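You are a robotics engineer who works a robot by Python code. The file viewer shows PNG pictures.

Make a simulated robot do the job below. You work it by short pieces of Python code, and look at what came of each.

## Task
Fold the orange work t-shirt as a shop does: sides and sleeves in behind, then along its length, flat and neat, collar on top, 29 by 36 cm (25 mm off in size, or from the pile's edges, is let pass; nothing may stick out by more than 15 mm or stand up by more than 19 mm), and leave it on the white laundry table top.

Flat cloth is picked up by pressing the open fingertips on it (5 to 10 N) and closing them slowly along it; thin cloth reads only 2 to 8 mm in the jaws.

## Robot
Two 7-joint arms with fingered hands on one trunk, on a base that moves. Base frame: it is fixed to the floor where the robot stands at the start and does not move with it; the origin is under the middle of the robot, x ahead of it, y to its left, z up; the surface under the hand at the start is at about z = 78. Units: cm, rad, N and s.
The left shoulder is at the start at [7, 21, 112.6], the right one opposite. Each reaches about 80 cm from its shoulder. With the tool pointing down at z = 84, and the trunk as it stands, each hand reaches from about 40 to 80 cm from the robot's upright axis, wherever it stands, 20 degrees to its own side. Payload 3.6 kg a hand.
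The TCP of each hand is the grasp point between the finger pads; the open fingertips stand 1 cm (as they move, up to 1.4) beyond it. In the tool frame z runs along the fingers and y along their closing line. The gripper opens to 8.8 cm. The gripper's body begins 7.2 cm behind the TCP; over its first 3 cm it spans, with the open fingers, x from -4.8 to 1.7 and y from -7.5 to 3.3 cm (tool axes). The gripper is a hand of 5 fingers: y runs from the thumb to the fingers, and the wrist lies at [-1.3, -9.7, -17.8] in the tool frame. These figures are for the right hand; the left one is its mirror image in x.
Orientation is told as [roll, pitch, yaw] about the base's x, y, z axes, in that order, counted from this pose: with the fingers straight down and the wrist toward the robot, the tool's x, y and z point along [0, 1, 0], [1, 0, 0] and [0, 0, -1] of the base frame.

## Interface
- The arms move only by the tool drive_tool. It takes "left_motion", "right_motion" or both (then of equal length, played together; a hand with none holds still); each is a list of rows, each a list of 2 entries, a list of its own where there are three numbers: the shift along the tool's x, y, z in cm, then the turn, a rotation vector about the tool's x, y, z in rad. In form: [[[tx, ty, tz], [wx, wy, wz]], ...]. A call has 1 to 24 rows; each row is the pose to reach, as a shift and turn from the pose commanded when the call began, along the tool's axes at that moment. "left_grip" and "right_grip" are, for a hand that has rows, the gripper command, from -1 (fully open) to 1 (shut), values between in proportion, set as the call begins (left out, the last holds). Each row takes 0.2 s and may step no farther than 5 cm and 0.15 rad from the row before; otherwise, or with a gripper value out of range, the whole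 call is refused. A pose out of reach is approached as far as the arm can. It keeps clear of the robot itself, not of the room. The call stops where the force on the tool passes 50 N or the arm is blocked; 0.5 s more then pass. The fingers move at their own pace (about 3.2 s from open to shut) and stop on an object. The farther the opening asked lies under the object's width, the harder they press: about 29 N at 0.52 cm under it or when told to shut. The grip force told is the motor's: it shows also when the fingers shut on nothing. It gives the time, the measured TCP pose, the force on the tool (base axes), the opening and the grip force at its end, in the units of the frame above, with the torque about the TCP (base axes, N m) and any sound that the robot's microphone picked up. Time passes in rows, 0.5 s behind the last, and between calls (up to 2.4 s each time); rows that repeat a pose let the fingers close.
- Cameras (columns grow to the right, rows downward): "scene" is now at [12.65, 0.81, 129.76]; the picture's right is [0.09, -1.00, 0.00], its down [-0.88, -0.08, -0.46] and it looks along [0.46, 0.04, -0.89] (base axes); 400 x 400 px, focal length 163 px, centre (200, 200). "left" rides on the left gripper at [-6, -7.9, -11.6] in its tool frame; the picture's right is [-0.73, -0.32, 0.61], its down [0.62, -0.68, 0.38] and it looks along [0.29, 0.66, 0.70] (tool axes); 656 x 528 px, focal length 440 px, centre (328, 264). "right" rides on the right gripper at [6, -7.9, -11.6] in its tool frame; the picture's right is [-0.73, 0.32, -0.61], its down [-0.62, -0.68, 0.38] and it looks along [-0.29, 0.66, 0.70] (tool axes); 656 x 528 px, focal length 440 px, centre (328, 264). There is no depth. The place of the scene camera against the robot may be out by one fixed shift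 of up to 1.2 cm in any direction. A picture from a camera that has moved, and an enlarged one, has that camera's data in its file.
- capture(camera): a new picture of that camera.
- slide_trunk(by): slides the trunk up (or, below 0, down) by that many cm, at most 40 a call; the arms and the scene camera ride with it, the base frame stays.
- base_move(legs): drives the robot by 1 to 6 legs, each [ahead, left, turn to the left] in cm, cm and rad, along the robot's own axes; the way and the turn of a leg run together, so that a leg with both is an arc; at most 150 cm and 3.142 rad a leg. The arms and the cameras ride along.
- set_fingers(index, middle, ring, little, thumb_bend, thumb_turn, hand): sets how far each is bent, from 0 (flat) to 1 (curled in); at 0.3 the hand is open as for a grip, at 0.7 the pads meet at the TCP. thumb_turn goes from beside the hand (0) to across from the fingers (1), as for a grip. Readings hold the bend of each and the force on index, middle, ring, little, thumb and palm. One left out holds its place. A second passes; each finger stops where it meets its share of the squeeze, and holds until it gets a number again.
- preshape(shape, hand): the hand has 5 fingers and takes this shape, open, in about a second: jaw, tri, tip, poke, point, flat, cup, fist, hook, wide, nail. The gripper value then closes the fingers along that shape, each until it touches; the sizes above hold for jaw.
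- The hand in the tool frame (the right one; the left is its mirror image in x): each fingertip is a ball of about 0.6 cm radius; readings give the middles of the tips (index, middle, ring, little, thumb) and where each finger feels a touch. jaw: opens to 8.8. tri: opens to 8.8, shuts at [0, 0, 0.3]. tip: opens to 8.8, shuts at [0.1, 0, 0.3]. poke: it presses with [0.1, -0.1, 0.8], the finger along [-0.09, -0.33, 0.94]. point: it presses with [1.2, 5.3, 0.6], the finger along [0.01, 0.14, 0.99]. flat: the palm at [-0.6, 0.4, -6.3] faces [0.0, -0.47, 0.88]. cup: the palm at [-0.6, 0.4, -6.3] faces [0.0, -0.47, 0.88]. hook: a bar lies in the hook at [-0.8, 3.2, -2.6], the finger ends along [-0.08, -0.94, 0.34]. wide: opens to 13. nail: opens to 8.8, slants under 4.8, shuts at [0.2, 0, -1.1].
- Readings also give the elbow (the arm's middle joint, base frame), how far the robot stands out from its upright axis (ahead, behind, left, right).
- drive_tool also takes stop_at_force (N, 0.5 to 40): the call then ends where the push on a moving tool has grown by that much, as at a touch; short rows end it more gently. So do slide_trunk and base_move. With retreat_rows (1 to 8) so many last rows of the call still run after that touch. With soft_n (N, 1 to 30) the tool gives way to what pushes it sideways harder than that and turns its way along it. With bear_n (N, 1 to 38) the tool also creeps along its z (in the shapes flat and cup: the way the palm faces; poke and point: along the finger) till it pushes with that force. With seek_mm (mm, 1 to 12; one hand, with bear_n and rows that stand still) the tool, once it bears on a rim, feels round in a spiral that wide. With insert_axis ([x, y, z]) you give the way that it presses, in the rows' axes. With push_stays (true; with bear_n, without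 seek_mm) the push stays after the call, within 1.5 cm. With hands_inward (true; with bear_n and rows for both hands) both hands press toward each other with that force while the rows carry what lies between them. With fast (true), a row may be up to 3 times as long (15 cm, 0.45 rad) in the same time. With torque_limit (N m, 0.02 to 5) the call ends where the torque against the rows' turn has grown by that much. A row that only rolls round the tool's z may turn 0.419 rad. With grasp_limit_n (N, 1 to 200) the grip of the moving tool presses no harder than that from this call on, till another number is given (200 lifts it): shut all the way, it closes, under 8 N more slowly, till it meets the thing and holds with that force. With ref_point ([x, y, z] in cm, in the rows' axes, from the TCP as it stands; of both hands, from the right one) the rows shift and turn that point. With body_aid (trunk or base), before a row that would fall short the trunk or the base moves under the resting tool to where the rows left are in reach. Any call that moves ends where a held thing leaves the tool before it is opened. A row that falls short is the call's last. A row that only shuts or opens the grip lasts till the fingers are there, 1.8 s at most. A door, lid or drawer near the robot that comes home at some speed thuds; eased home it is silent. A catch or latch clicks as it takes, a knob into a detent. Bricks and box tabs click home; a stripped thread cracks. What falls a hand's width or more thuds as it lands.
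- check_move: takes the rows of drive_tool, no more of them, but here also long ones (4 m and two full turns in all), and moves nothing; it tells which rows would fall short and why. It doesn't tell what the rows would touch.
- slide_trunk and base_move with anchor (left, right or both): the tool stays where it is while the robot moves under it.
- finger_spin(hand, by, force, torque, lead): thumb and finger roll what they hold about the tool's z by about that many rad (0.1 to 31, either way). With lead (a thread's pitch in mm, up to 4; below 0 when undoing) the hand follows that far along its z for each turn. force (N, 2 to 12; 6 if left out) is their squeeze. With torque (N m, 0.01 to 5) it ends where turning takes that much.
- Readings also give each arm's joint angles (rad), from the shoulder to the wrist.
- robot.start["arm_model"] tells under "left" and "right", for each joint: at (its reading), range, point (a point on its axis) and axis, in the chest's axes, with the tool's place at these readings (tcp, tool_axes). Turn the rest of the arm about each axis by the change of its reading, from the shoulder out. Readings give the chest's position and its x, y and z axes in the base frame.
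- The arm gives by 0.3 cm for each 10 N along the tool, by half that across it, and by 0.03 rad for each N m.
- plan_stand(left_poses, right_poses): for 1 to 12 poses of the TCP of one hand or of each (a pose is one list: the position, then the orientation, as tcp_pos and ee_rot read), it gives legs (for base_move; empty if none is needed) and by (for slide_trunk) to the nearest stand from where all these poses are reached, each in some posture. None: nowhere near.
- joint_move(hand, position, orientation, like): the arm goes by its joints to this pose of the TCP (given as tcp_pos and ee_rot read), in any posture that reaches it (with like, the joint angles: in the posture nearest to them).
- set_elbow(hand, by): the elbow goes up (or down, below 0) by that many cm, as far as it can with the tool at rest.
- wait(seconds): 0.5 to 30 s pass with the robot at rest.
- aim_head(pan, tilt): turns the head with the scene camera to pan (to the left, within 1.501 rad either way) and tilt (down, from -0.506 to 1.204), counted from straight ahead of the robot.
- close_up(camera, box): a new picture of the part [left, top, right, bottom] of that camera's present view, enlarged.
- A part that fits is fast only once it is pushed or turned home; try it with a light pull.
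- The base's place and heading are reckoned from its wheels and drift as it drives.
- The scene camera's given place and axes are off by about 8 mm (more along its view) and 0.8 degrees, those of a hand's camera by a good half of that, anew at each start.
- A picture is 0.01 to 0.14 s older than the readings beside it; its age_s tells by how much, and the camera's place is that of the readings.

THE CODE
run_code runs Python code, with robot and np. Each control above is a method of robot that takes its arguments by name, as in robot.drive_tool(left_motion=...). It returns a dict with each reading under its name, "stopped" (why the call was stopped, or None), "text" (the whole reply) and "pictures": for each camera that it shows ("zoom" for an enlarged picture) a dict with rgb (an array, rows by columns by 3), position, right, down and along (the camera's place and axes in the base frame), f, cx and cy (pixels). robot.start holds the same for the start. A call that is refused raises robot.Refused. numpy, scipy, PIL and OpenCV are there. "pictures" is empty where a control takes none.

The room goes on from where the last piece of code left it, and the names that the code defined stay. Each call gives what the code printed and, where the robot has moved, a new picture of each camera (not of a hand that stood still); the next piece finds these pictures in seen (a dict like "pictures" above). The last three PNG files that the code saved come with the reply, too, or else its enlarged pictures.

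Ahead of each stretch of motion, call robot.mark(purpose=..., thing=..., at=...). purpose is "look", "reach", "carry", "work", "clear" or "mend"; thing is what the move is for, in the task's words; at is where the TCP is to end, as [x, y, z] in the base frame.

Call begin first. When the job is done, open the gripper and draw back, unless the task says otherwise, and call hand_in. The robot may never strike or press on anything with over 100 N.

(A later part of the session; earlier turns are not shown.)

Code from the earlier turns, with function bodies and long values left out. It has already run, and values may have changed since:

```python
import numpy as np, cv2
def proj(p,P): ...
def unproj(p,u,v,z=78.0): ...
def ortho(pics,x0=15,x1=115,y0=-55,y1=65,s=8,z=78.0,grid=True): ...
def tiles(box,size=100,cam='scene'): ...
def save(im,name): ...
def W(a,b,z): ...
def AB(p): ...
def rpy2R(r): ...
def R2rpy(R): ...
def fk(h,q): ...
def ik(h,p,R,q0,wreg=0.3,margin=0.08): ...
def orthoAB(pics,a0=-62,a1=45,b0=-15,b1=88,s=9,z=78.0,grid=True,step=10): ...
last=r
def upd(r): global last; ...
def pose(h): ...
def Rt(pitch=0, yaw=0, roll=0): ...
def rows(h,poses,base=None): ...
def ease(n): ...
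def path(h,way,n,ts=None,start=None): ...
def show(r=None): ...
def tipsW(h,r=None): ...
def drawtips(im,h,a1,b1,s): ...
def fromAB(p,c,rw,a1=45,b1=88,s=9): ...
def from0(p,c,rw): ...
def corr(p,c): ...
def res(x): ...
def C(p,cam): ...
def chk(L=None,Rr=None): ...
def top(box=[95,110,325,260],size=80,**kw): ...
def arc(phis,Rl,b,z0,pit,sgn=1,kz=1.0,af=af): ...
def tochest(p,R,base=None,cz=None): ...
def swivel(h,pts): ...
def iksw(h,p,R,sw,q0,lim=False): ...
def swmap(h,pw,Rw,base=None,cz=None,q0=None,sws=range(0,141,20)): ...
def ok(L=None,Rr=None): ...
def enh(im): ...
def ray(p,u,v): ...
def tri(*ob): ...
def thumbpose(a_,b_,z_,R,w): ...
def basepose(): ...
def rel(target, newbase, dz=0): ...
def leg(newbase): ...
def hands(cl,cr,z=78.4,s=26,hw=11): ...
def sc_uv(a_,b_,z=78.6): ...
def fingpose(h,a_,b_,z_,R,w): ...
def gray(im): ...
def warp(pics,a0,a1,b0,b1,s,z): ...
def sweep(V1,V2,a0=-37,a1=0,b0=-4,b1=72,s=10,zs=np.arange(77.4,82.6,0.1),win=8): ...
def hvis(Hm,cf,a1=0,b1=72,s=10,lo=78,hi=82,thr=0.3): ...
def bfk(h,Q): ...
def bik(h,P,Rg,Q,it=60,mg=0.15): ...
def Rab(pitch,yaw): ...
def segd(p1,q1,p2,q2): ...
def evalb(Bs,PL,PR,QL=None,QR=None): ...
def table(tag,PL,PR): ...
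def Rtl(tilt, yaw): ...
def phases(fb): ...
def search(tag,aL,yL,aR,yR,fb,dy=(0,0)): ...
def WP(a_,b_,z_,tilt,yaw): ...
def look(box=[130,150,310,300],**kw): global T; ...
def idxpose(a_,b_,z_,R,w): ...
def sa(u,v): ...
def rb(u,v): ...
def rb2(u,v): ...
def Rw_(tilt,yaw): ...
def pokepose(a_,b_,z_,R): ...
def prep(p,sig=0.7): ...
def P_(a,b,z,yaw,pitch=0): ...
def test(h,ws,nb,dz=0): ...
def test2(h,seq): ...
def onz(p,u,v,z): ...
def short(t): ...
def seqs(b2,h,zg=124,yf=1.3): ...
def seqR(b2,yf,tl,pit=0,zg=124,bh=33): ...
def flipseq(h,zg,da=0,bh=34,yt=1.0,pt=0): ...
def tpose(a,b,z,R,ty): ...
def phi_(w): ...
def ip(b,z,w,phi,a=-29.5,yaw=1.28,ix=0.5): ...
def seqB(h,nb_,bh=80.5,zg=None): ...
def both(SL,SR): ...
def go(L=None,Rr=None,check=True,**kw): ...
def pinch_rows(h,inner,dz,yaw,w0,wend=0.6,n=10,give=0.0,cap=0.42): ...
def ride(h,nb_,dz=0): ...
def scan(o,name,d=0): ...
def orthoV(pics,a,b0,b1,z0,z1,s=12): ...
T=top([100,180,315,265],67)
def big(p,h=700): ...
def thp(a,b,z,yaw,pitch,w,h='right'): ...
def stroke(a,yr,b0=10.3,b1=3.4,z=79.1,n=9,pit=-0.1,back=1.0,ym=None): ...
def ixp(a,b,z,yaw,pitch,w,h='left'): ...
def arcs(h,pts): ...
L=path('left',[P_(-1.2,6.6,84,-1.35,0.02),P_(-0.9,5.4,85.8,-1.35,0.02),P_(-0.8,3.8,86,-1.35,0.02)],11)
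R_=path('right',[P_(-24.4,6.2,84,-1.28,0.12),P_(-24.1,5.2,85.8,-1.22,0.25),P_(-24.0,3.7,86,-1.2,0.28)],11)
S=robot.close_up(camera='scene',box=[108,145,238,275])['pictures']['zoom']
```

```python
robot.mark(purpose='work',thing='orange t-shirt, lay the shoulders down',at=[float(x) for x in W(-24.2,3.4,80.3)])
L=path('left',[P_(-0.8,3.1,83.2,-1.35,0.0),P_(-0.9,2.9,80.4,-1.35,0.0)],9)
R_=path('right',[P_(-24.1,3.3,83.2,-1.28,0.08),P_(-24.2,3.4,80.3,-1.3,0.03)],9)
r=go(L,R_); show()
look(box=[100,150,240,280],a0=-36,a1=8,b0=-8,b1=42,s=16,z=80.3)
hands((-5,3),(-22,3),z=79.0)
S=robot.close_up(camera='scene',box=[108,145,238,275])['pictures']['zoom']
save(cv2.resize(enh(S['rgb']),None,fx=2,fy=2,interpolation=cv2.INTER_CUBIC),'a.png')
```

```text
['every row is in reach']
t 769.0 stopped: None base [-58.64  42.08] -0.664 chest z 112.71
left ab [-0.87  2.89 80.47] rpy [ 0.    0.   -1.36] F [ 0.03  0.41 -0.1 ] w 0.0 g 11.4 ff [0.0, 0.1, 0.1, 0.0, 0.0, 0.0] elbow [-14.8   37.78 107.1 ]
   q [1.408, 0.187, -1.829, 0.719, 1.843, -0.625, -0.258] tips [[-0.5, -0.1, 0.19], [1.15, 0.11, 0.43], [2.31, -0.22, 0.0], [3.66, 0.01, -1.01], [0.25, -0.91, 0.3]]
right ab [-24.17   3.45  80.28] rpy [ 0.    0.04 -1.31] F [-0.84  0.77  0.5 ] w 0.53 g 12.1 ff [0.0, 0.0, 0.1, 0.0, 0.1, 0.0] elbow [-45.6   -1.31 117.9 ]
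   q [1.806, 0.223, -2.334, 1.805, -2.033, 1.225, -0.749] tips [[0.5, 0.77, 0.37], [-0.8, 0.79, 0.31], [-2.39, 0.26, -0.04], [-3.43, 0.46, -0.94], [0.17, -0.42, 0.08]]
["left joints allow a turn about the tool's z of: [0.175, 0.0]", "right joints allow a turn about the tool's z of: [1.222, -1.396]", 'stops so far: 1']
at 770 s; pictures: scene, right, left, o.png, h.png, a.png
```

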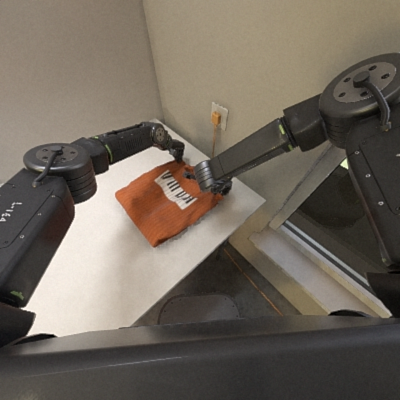

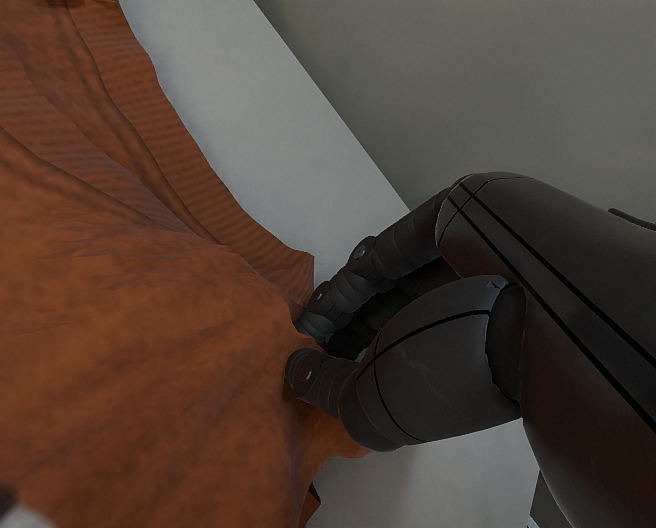

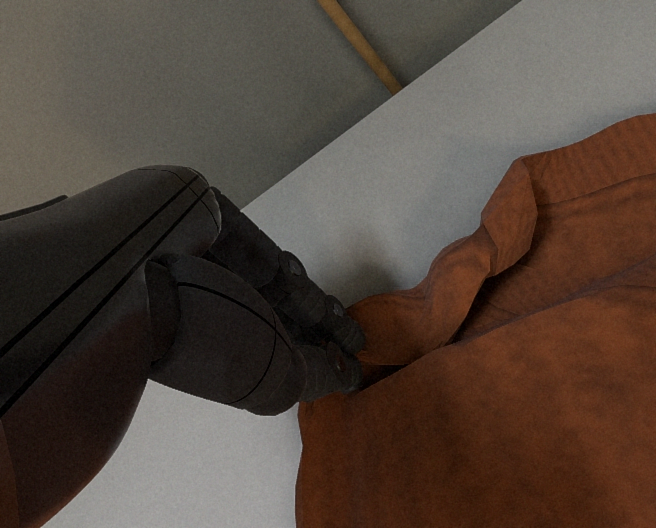

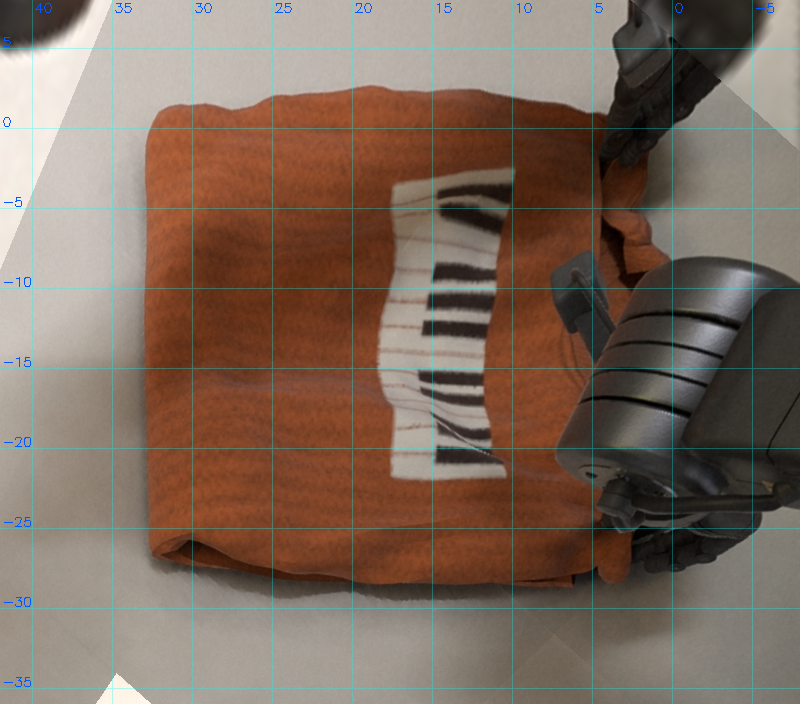

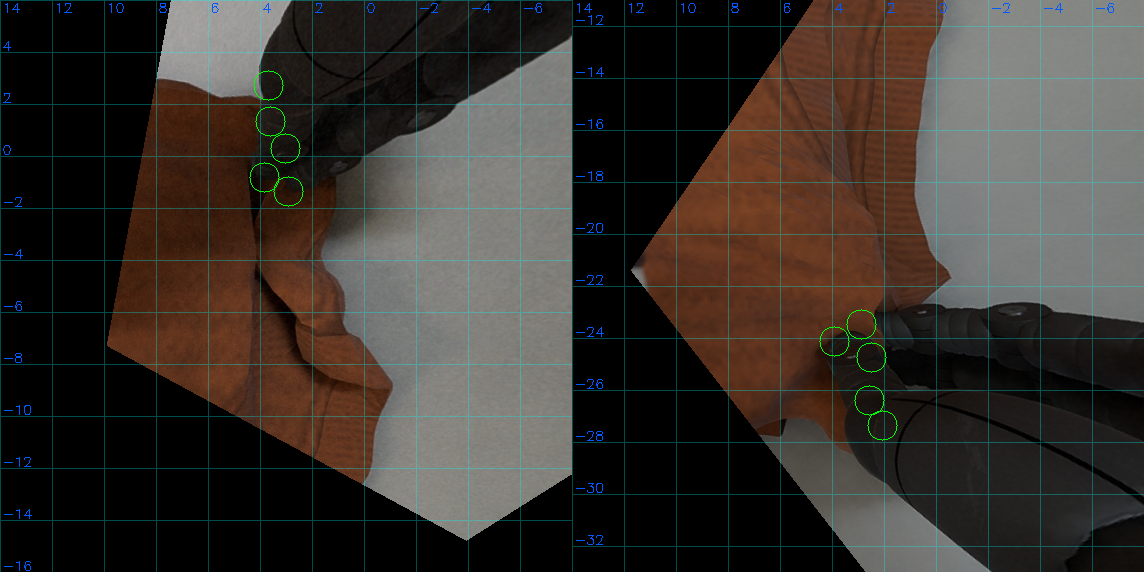

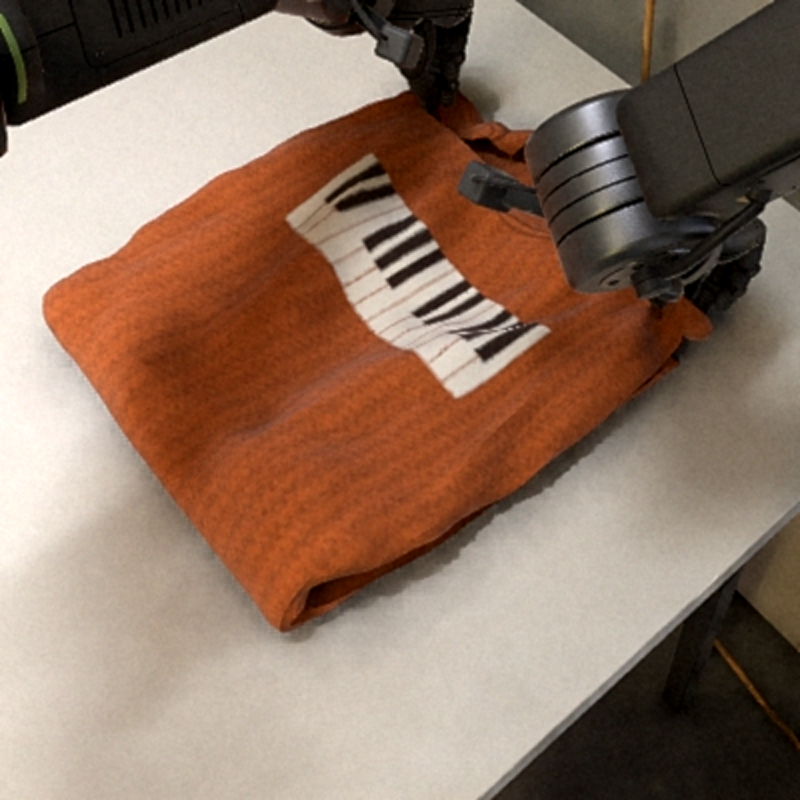

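```python
robot.mark(purpose='clear',thing='orange t-shirt, shoulders',at=[float(x) for x in W(-23.8,1.9,79.85)])
L=path('left',[P_(-0.9,2.85,79.9,-1.35,0.04)],2)
R_=path('right',[P_(-24.2,3.4,79.9,-1.3,0.05)],2)
r=go(L,R_); print(last['left_wrist_force'],last['right_wrist_force'])
L=path('left',[P_(-0.7,1.0,79.8,-1.4,0.1)],7)
R_=path('right',[P_(-23.9,1.8,79.85,-1.35,0.1)],7)
r=go(L,R_,left_grip=1-3.2/4.4,right_grip=1-3.2/4.4); show()
hands((-5,3),(-22,3),z=79.0)
S=robot.close_up(camera='scene',box=[108,145,238,275])['pictures']['zoom']
save(cv2.resize(enh(S['rgb']),None,fx=2,fy=2,interpolation=cv2.INTER_CUBIC),'a.png')
```

```text
['every row is in reach']
[0.4, 0.2, 0.4] [-0.6, 0.9, 0.9]
['left hand would fall short: row 5, 6, 7 (row 5: the arm is stretched; short by 0.6 cm and 0.017 rad; the last pose is in reach with the trunk moved by -10.0 cm; with body_aid the robot looks for a place from which the rows are in reach)']
Traceback (most recent call last):
  File "code319", line 7, in <module>
    r=go(L,R_,left_grip=1-3.2/4.4,right_grip=1-3.2/4.4); show()
  File "code165", line 2, in go
    if check and not ok(L,Rr): raise RuntimeError('check failed; nothing moved')
                               ^^^^^^^^^^^^^^^^^^^^^^^^^^^^^^^^^^^^^^^^^^^^^^^^^
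RuntimeError: check failed; nothing moved
at 771 s; pictures: scene, right, left
```

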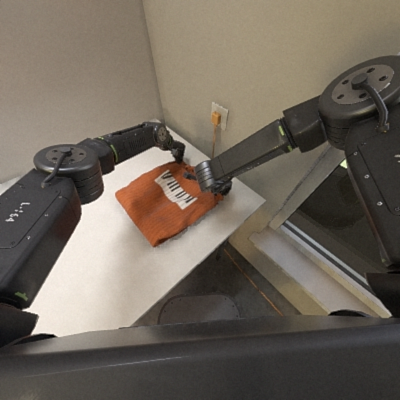

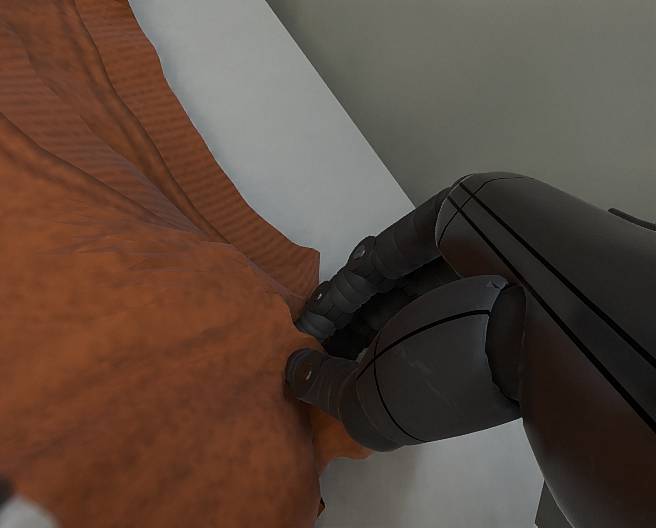

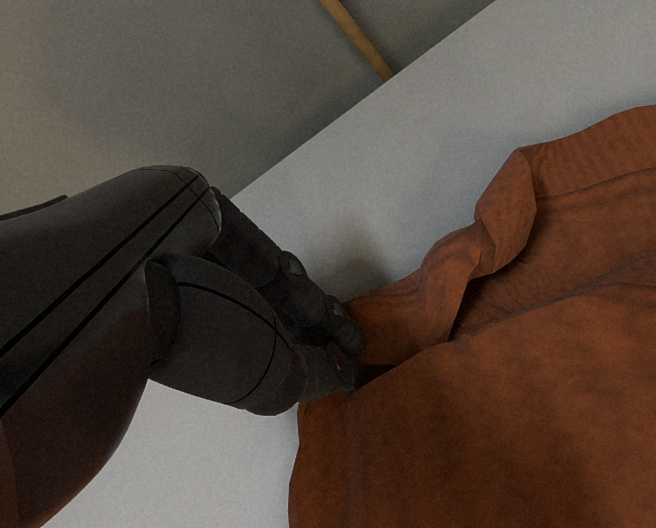

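```python
R_=path('right',[P_(-23.9,1.8,79.8,-1.35,0.1)],7)
for pit,z in [(0.03,79.65),(0.0,79.6),(-0.05,79.55)]:
    L=path('left',[P_(-0.8,1.0,z,-1.35,pit)],7)
    if ok(L,R_): break
else: raise RuntimeError('none')
print(pit)
r=go(L,R_,check=False,left_grip=1-3.2/4.4,right_grip=1-3.2/4.4); show()
hands((-5,3),(-22,3),z=79.0)
S=robot.close_up(camera='scene',box=[108,145,238,275])['pictures']['zoom']
save(cv2.resize(enh(S['rgb']),None,fx=2,fy=2,interpolation=cv2.INTER_CUBIC),'a.png')
```

```text
['every row is in reach']
0.03
t 775.0 stopped: None base [-58.64  42.08] -0.664 chest z 112.5
left ab [-0.79  0.97 79.6 ] rpy [-0.01  0.03 -1.36] F [ 0.31  0.56 -0.8 ] w 3.29 g 0.0 ff [0.1, 0.0, 0.0, 0.0, 0.0, 0.0] elbow [-20.11  31.93 105.2 ]
   q [1.349, -0.066, -1.817, 0.232, 2.073, -0.752, -0.564] tips [[-0.55, 2.25, 0.29], [1.01, 2.16, 0.33], [2.39, 2.17, 0.08], [3.6, 2.41, -0.95], [0.04, -2.21, 0.21]]
right ab [-23.93   1.86  79.78] rpy [-0.    0.1  -1.35] F [-1.18  1.02  0.4 ] w 3.11 g 0.0 ff [0.0, 0.1, 0.0, 0.0, 0.1, 0.0] elbow [-46.46  -2.26 117.2 ]
   q [1.792, 0.265, -2.32, 1.738, -1.963, 1.183, -0.831] tips [[0.53, 2.18, 0.3], [-0.95, 2.19, 0.31], [-2.34, 2.19, -0.05], [-3.63, 2.43, -1.06], [-0.06, -2.33, 0.27]]
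["left joints allow a turn about the tool's z of: [0.0, 0.0]", "right joints allow a turn about the tool's z of: [1.047, -1.396]", 'stops so far: 1']
at 775 s; pictures: scene, right, left, h.png, a.png
```

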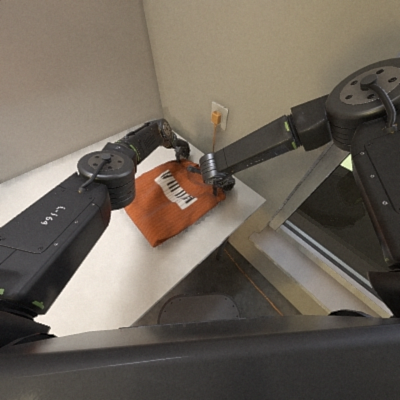

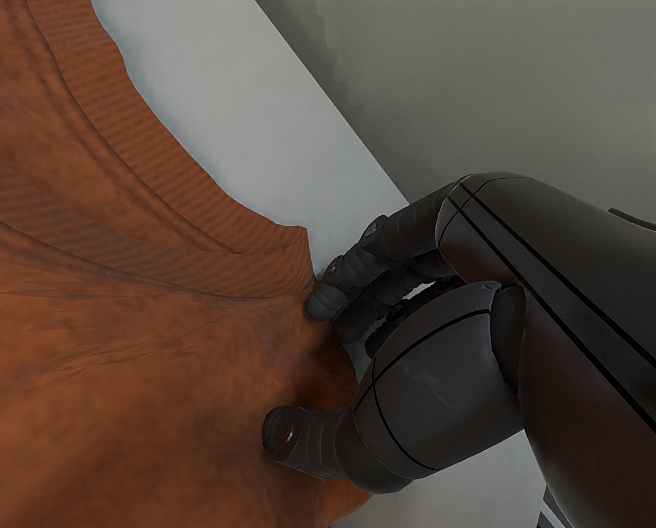

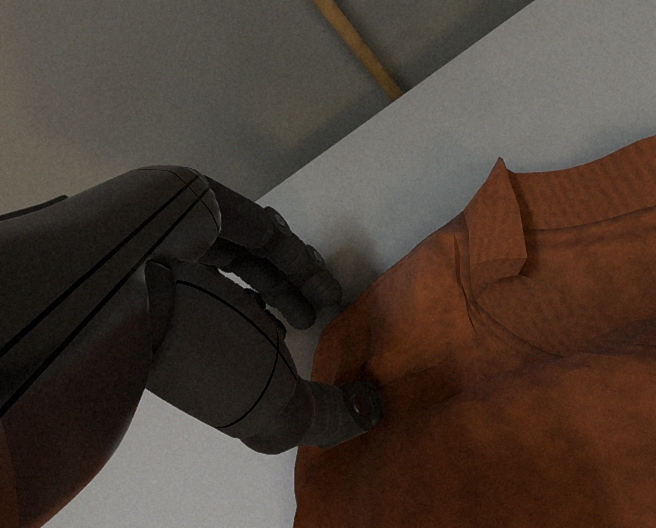

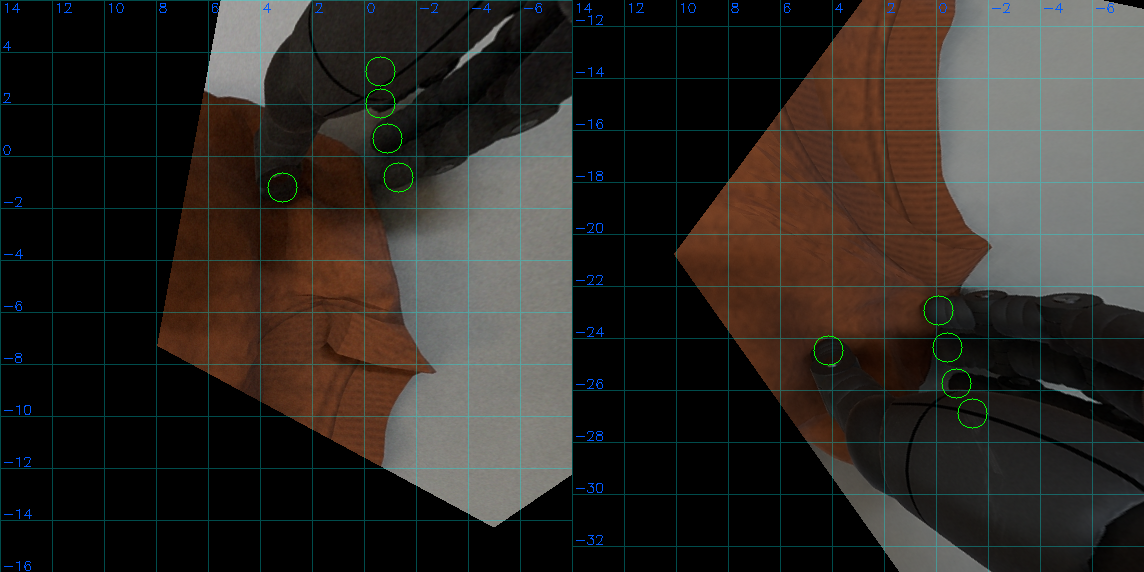

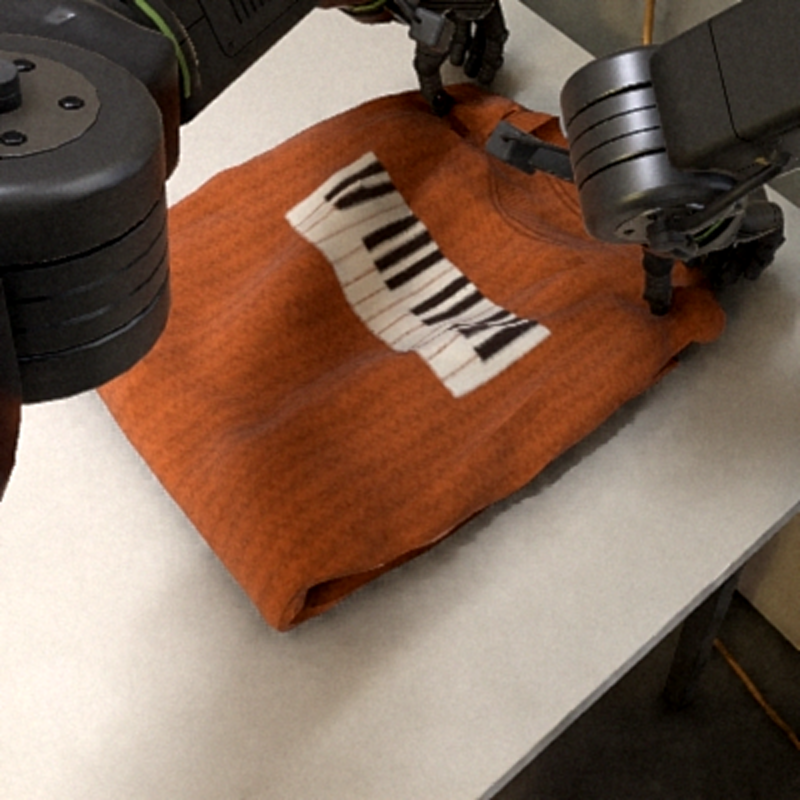

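```python
robot.mark(purpose='clear',thing='orange t-shirt',at=[float(x) for x in W(-30,13,97)])
L=path('left',[P_(-0.9,1.6,84,-1.35,0.0),P_(-0.3,7,92,-1.32,0.15),P_(0.5,17,98,-1.3,0.55)],14)
R_=path('right',[P_(-24.2,1.8,84.3,-1.35,0.1),P_(-27,6,92,-1.25,0.3),P_(-30,13,97,-1.1,0.62)],14)
r=go(L,R_); show()
pl=C(robot.capture(camera='left')['pictures']['left'],'left'); pr=C(robot.capture(camera='right')['pictures']['right'],'right')
look(box=[105,145,240,275],a0=-36,a1=8,b0=-8,b1=42,s=16,z=80.3)
S=robot.close_up(camera='scene',box=[108,145,238,275])['pictures']['zoom']
save(cv2.resize(enh(S['rgb']),None,fx=2,fy=2,interpolation=cv2.INTER_CUBIC),'a.png')
save(np.hstack([orthoAB([p],-34,6,-6,38,s=16,step=4,z=80.3) for p in (pl,pr)]),'h.png')
```

```text
['every row is in reach']
t 778.4 stopped: None base [-58.64  42.08] -0.664 chest z 112.73
left ab [ 0.44 17.08 98.04] rpy [-0.    0.55 -1.3 ] F [ 0.41 -0.64 -1.2 ] w 3.28 g 0.1 ff [0.0, 0.0, 0.1, 0.0, 0.0, 0.0] elbow [-13.06  41.92 120.3 ]
   q [1.873, 0.325, -2.061, 0.892, 2.054, -1.367, -0.166] tips [[-0.55, 2.25, 0.29], [1.01, 2.16, 0.33], [2.39, 2.17, 0.08], [3.6, 2.41, -0.95], [0.04, -2.21, 0.21]]
right ab [-30.01  12.96  97.  ] rpy [ 0.    0.62 -1.1 ] F [-2.86  1.96  1.  ] w 3.11 g 0.2 ff [0.0, 0.0, 0.1, 0.1, 0.0, 0.0] elbow [-54.23  -4.26 125.9 ]
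   q [2.101, 0.497, -2.032, 1.981, -1.23, 1.234, -1.388] tips [[0.53, 2.18, 0.3], [-0.95, 2.19, 0.31], [-2.34, 2.19, -0.05], [-3.63, 2.43, -1.06], [-0.06, -2.33, 0.27]]
["left joints allow a turn about the tool's z of: [0.175, -1.047]", "right joints allow a turn about the tool's z of: [0.873, -1.396]", 'stops so far: 1']
at 778 s; pictures: scene, right, left, o.png, a.png, h.png
```

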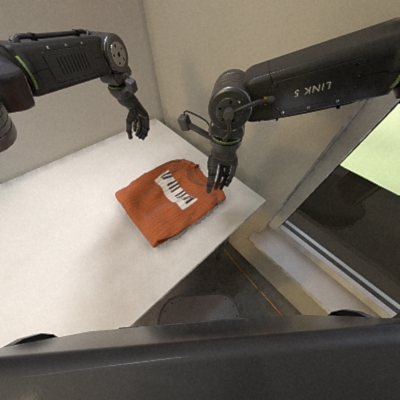

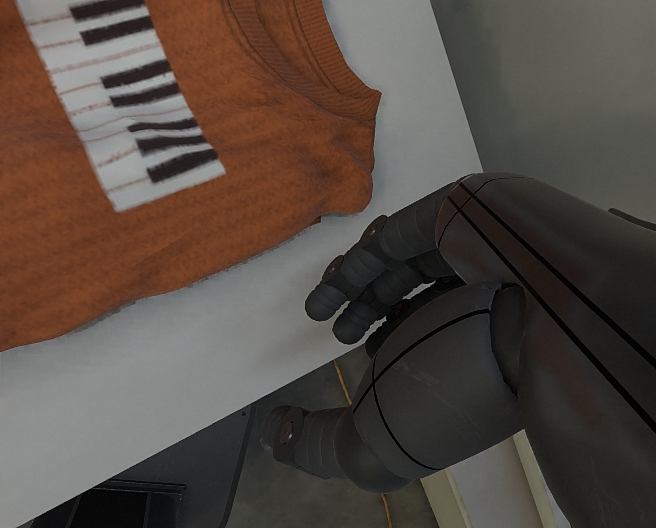

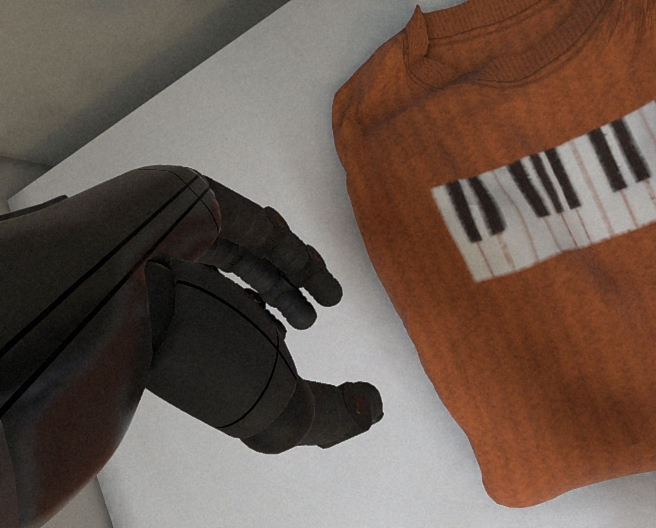

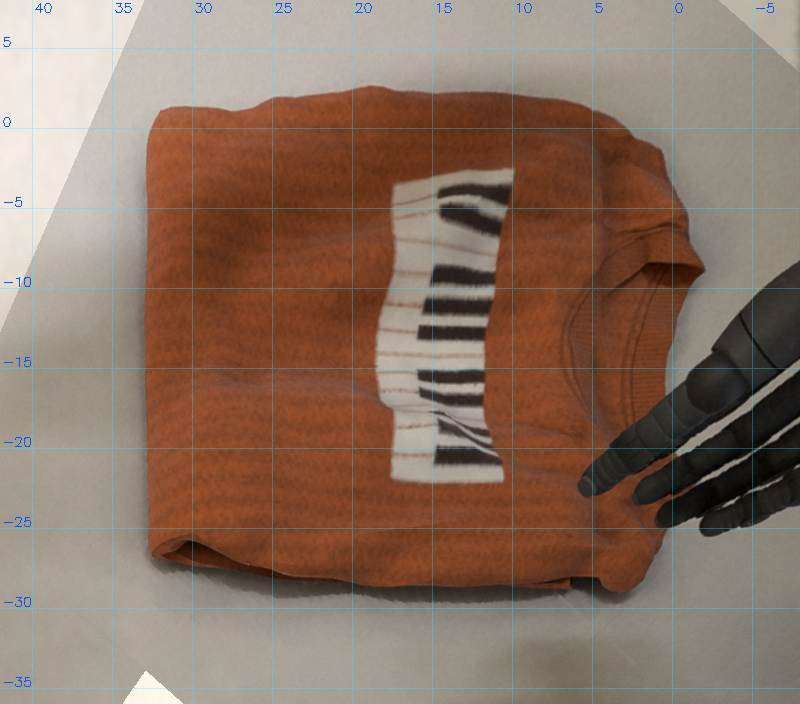

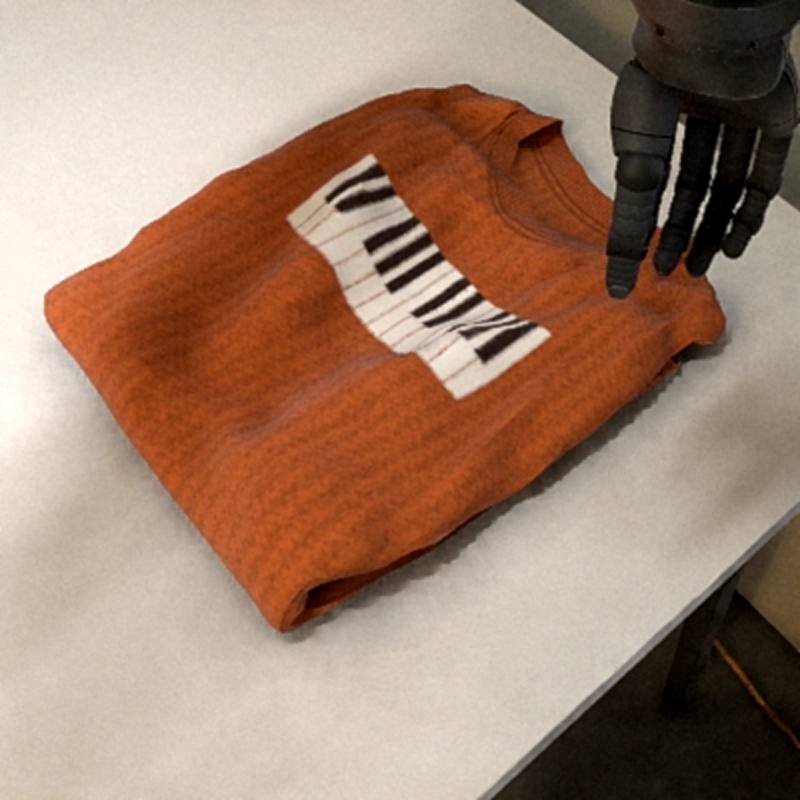

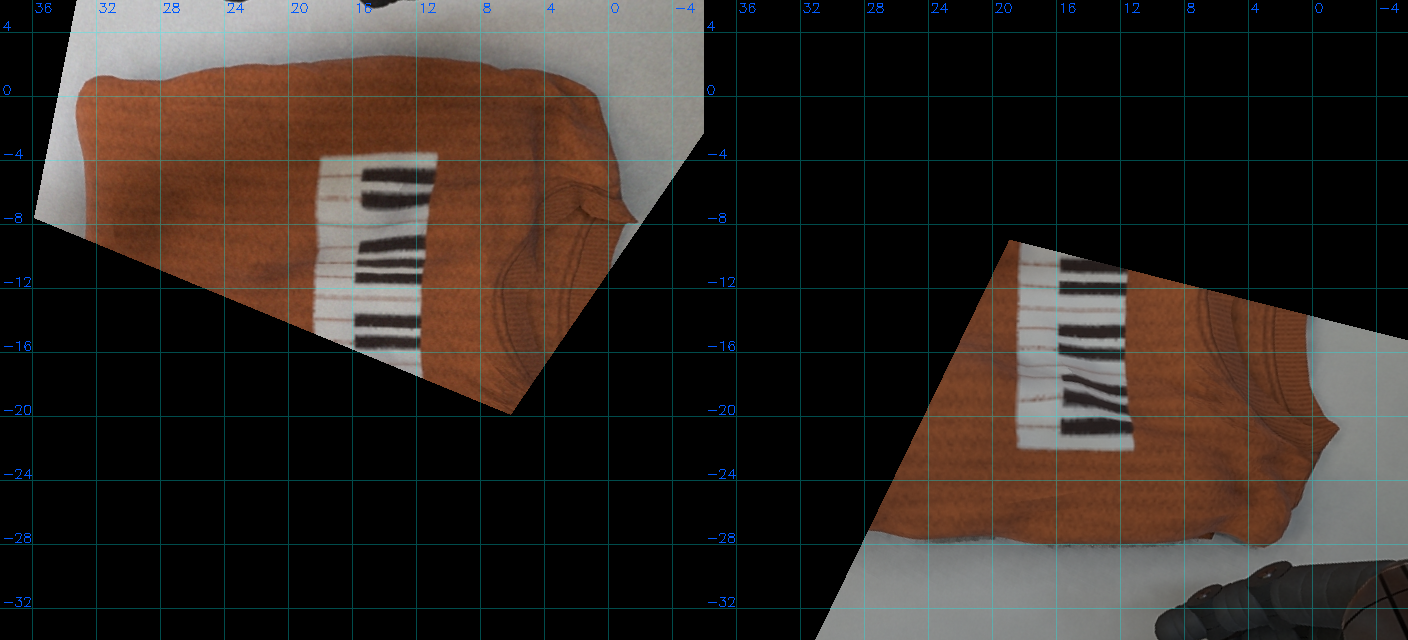

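```python
def tilesH(cam,box,nx,ny):
    out=[];x0,y0,x1,y1=box
    for i in range(nx):
        for j in range(ny):
            b=[x0+(x1-x0)*i/nx-6,y0+(y1-y0)*j/ny-5,x0+(x1-x0)*(i+1)/nx+6,y0+(y1-y0)*(j+1)/ny+5]
            b=[int(max(0,b[0])),int(max(0,b[1])),int(min(656,b[2])),int(min(528,b[3]))]
            out.append(C(robot.close_up(camera=cam,box=b)['pictures']['zoom'],cam))
    return out
zs=np.arange(78,84,0.1)
H1,c1=sweep(T[1:],[pl],a0=-31,a1=5,b0=-5,b1=37,s=10,zs=zs,win=9)
H2,c2=sweep(T[1:],[pr],a0=-31,a1=5,b0=-5,b1=37,s=10,zs=zs,win=9)
H3,c3=sweep([pl],[pr],a0=-31,a1=5,b0=-5,b1=37,s=10,zs=zs,win=9)
ims=[cv2.resize(hvis(H,c,a1=5,b1=37,lo=78,hi=83.5,thr=0.25),None,fx=1.4,fy=1.4) for H,c in ((H1,c1),(H2,c2),(H3,c3))]
save(np.hstack(ims[:2]),'a.png'); save(ims[2],'b.png')
```

```text
at 778 s; pictures: a.png, b.png
```

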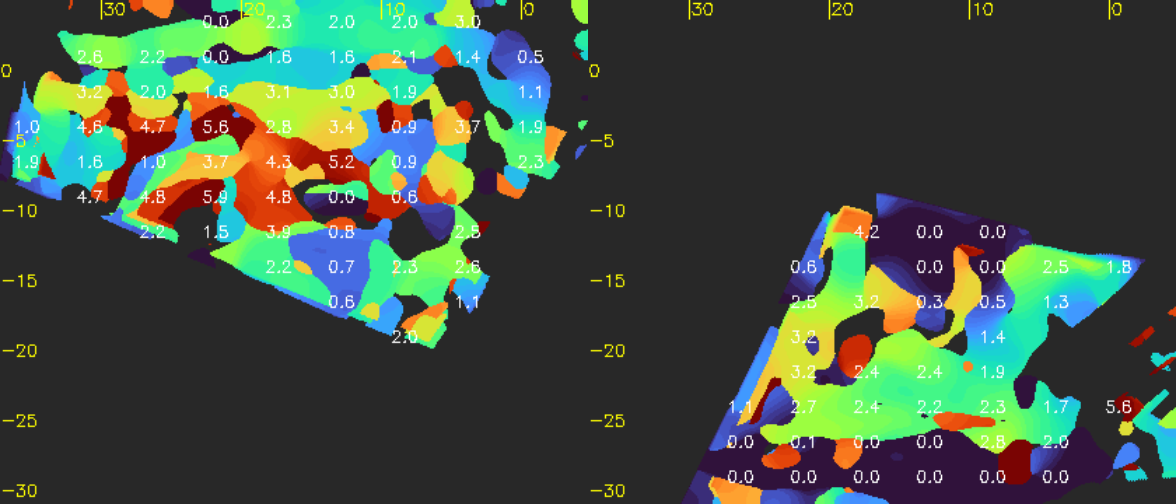

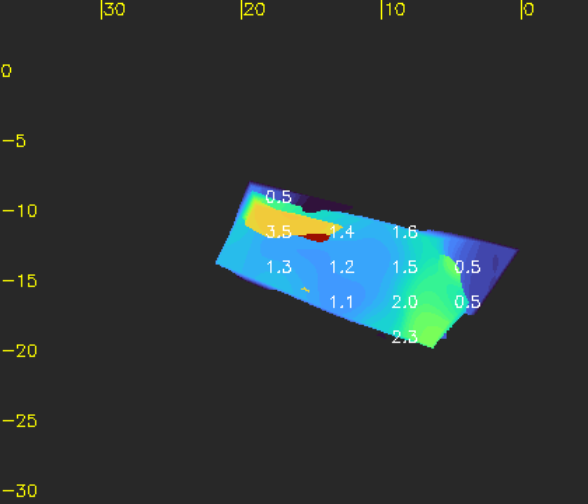

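```python
SA=C(robot.close_up(camera='scene',box=[148,162,205,219])['pictures']['zoom'],'scene')
LA=C(robot.close_up(camera='left',box=[410,90,656,290])['pictures']['zoom'],'left')
save(cv2.resize(enh(SA['rgb']),None,fx=2,fy=2,interpolation=cv2.INTER_CUBIC),'a.png'); save(enh(LA['rgb']),'b.png')
SB=C(robot.close_up(camera='scene',box=[110,180,185,255])['pictures']['zoom'],'scene')
save(cv2.resize(enh(SB['rgb']),None,fx=2,fy=2,interpolation=cv2.INTER_CUBIC),'c.png')
```

```text
at 778 s; pictures: a.png, b.png, c.png
```

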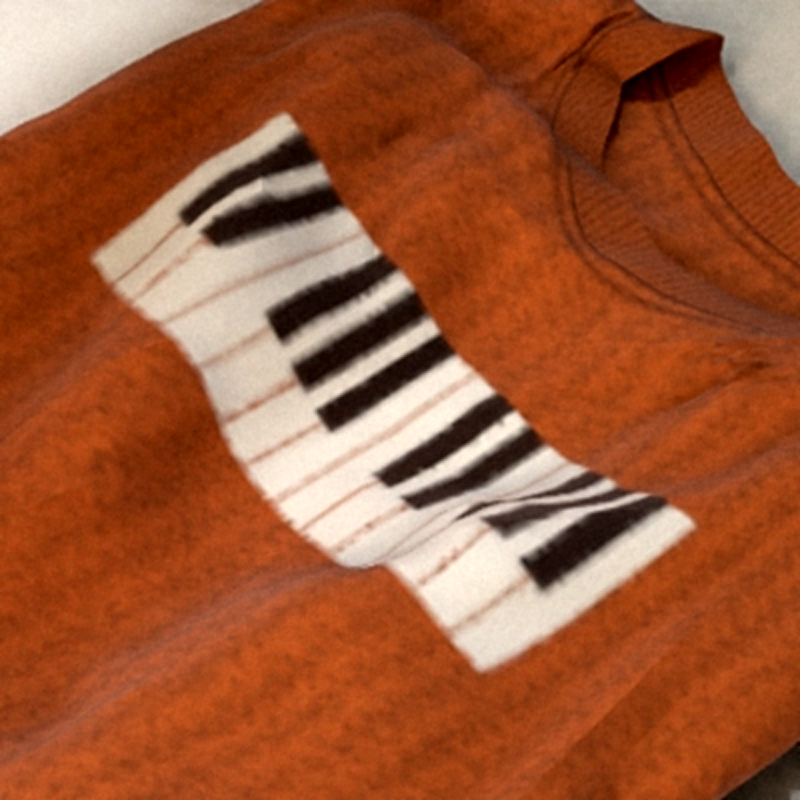

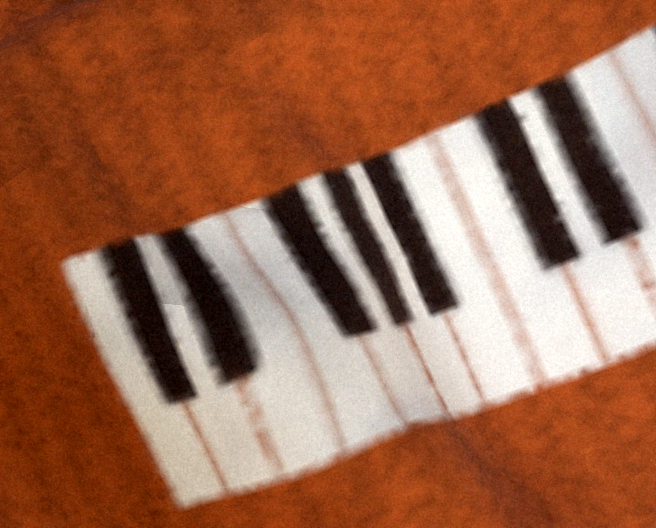

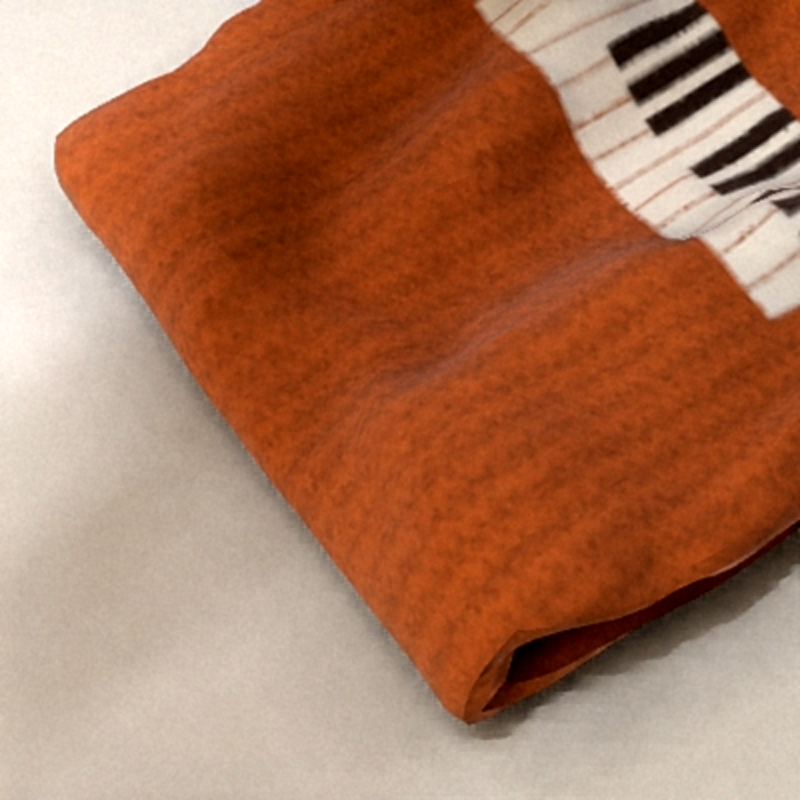

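```python
pts={'far bottom':((93,260),(182,506)),'far top':((288,114),(64,262)),
'k1 end':((185,220),(182,402)),'k2 end':((211,239),(238,378)),'k3 end':((275,328),(360,334)),'k4 end':((299,379),(403,323)),'k5 end':((324,422),(443,311)),'k6 end':((383,482),(561,264)),'k7 end':((410,503),(622,237)),
'k1 top':((310,147),(120,241)),'k2 top':((338,196),(175,230)),'k3 top':((390,262),(283,188)),'k4 top':((421,302),(336,171)),'k5 top':((450,345),(375,156)),'k6 top':((507,403),(496,104)),'k7 top':((535,435),(553,80)),
'l3 bottom':((163,325),(345,453)),'l4 bottom':((200,368),(410,425)),'l5 bottom':((225,425),(448,418)),'l6 bottom':((248,465),(484,403)),'l7 bottom':((275,503),(540,386))}
for k,((u,v),(x,y)) in pts.items():
    p,e=tri((SA,u/2,v/2),(LA,x,y)); print(k,(p-[0,0,78.05]).round(1),e[0])
print('near top',tri((SA,695/2,523/2),(pr,226,172)),'near bottom',tri((SA,483/2,672/2),(pr,117,213)))
print('collar far tip',tri((SA,722/2,37/2),(pl,417,5)),'band corner',tri((SA,623/2,85/2),(pl,424,57)))
print('far crest corner',tri((SB,57/2,150/2),(pl,495,500)))
```

```text
far bottom [-4.  17.7  2.7] 0.2
far top [-3.8 10.7  3.5] 0.23
k1 end [-5.  15.2  3.3] 0.25
k2 end [-6.5 15.2  3.7] 0.24
k3 end [-9.5 15.3  2.7] 0.23
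k4 end [-10.6  15.5   1.6] 0.2
k5 end [-11.7  15.6   0.7] 0.21
k6 end [-14.5  15.6   0.8] 0.22
k7 end [-15.7  15.6   1.1] 0.21
k1 top [-5.2 10.8  3.4] 0.16
k2 top [-6.6 11.   2.5] 0.19
k3 top [-9.3 11.2  2.2] 0.15
k4 top [-10.7  11.3   1.6] 0.19
k5 top [-11.8  11.2   0.7] 0.19
k6 top [-14.7  11.3   0.9] 0.16
k7 top [-16.   11.4   0.8] 0.15
l3 bottom [-8.  17.8  3.5] 0.24
l4 bottom [-9.6 17.8  3.1] 0.23
l5 bottom [-10.6  18.    1.7] 0.26
l6 bottom [-11.6  18.1   0.9] 0.23
l7 bottom [-12.9  18.2   0.6] 0.24
near top (array([-22.25,  10.99,  80.96]), [0.23, 0.23]) near bottom (array([-22.31,  18.06,  81.48]), [0.28, 0.28])
collar far tip (array([-7.97, -2.73, 79.06]), [0.14, 0.14]) band corner (array([-6.96,  0.65, 78.38]), [0.24, 0.24])
far crest corner (array([ 0.89, 32.33, 80.05]), [0.16, 0.16])
at 778 s; pictures: none, as the robot has not moved
```

```python
robot.mark(purpose='clear',thing='orange t-shirt',at=[float(x) for x in W(-28,22,100)])
pl1,pr1=pl,pr
plz=tilesH('left',[320,0,656,528],2,3); prz=tilesH('right',[0,0,400,360],2,2)
L=path('left',[P_(-3.5,22,100.5,-1.3,0.55)],7)
R_=path('right',[P_(-28,21,100,-1.1,0.62)],7)
r=go(L,R_,left_grip=-1,right_grip=-1); show()
pl=C(robot.capture(camera='left')['pictures']['left'],'left'); pr=C(robot.capture(camera='right')['pictures']['right'],'right')
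plz2=tilesH('left',[300,0,656,528],2,3); prz2=tilesH('right',[0,0,420,400],2,2)
save(np.hstack([orthoAB([p],-34,6,-6,38,s=16,step=4,z=80.3) for p in (pl,pr)]),'h.png')
H1,c1=sweep(plz,plz2,a0=-31,a1=5,b0=-5,b1=37,s=10,zs=zs,win=9)
H2,c2=sweep(prz,prz2,a0=-31,a1=5,b0=-5,b1=37,s=10,zs=zs,win=9)
H3,c3=sweep(plz2,prz2,a0=-31,a1=5,b0=-5,b1=37,s=10,zs=zs,win=9)
ims=[cv2.resize(hvis(H,c,a1=5,b1=37,lo=78,hi=83.5,thr=0.3),None,fx=1.4,fy=1.4) for H,c in ((H1,c1),(H2,c2),(H3,c3))]
save(np.hstack(ims[:2]),'a.png'); save(ims[2],'b.png')
```

```text
['every row is in reach']
t 780.4 stopped: None base [-58.64  42.08] -0.664 chest z 112.69
left ab [ -3.53  22.03 100.48] rpy [ 0.    0.55 -1.3 ] F [ 0.69 -0.49 -1.4 ] w 8.29 g 0.1 ff [0.1, 0.1, 0.0, 0.0, 0.1, 0.0] elbow [-11.92  49.11 123.6 ]
   q [2.026, 0.543, -2.068, 1.335, 2.002, -1.337, 0.031] tips [[-0.55, 5.01, 0.2], [1.05, 4.84, 0.25], [2.31, 5.0, 0.01], [3.73, 4.72, -1.59], [0.04, -4.96, 0.05]]
right ab [-27.93  20.99 100.02] rpy [ 0.    0.62 -1.11] F [-3.12  1.71  0.6 ] w 8.03 g 0.0 ff [0.0, 0.1, 0.1, 0.1, 0.0, 0.1] elbow [-49.79   0.73 129.2 ]
   q [2.183, 0.276, -1.962, 1.934, -1.089, 1.216, -1.244] tips [[0.53, 4.91, 0.24], [-0.93, 4.92, 0.24], [-2.3, 5.05, 0.07], [-3.55, 4.76, -1.61], [0.02, -4.89, 0.16]]
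["left joints allow a turn about the tool's z of: [0.524, -1.222]", "right joints allow a turn about the tool's z of: [0.698, -1.571]", 'stops so far: 1']
at 781 s; pictures: scene, right, left, h.png, a.png, b.png
```

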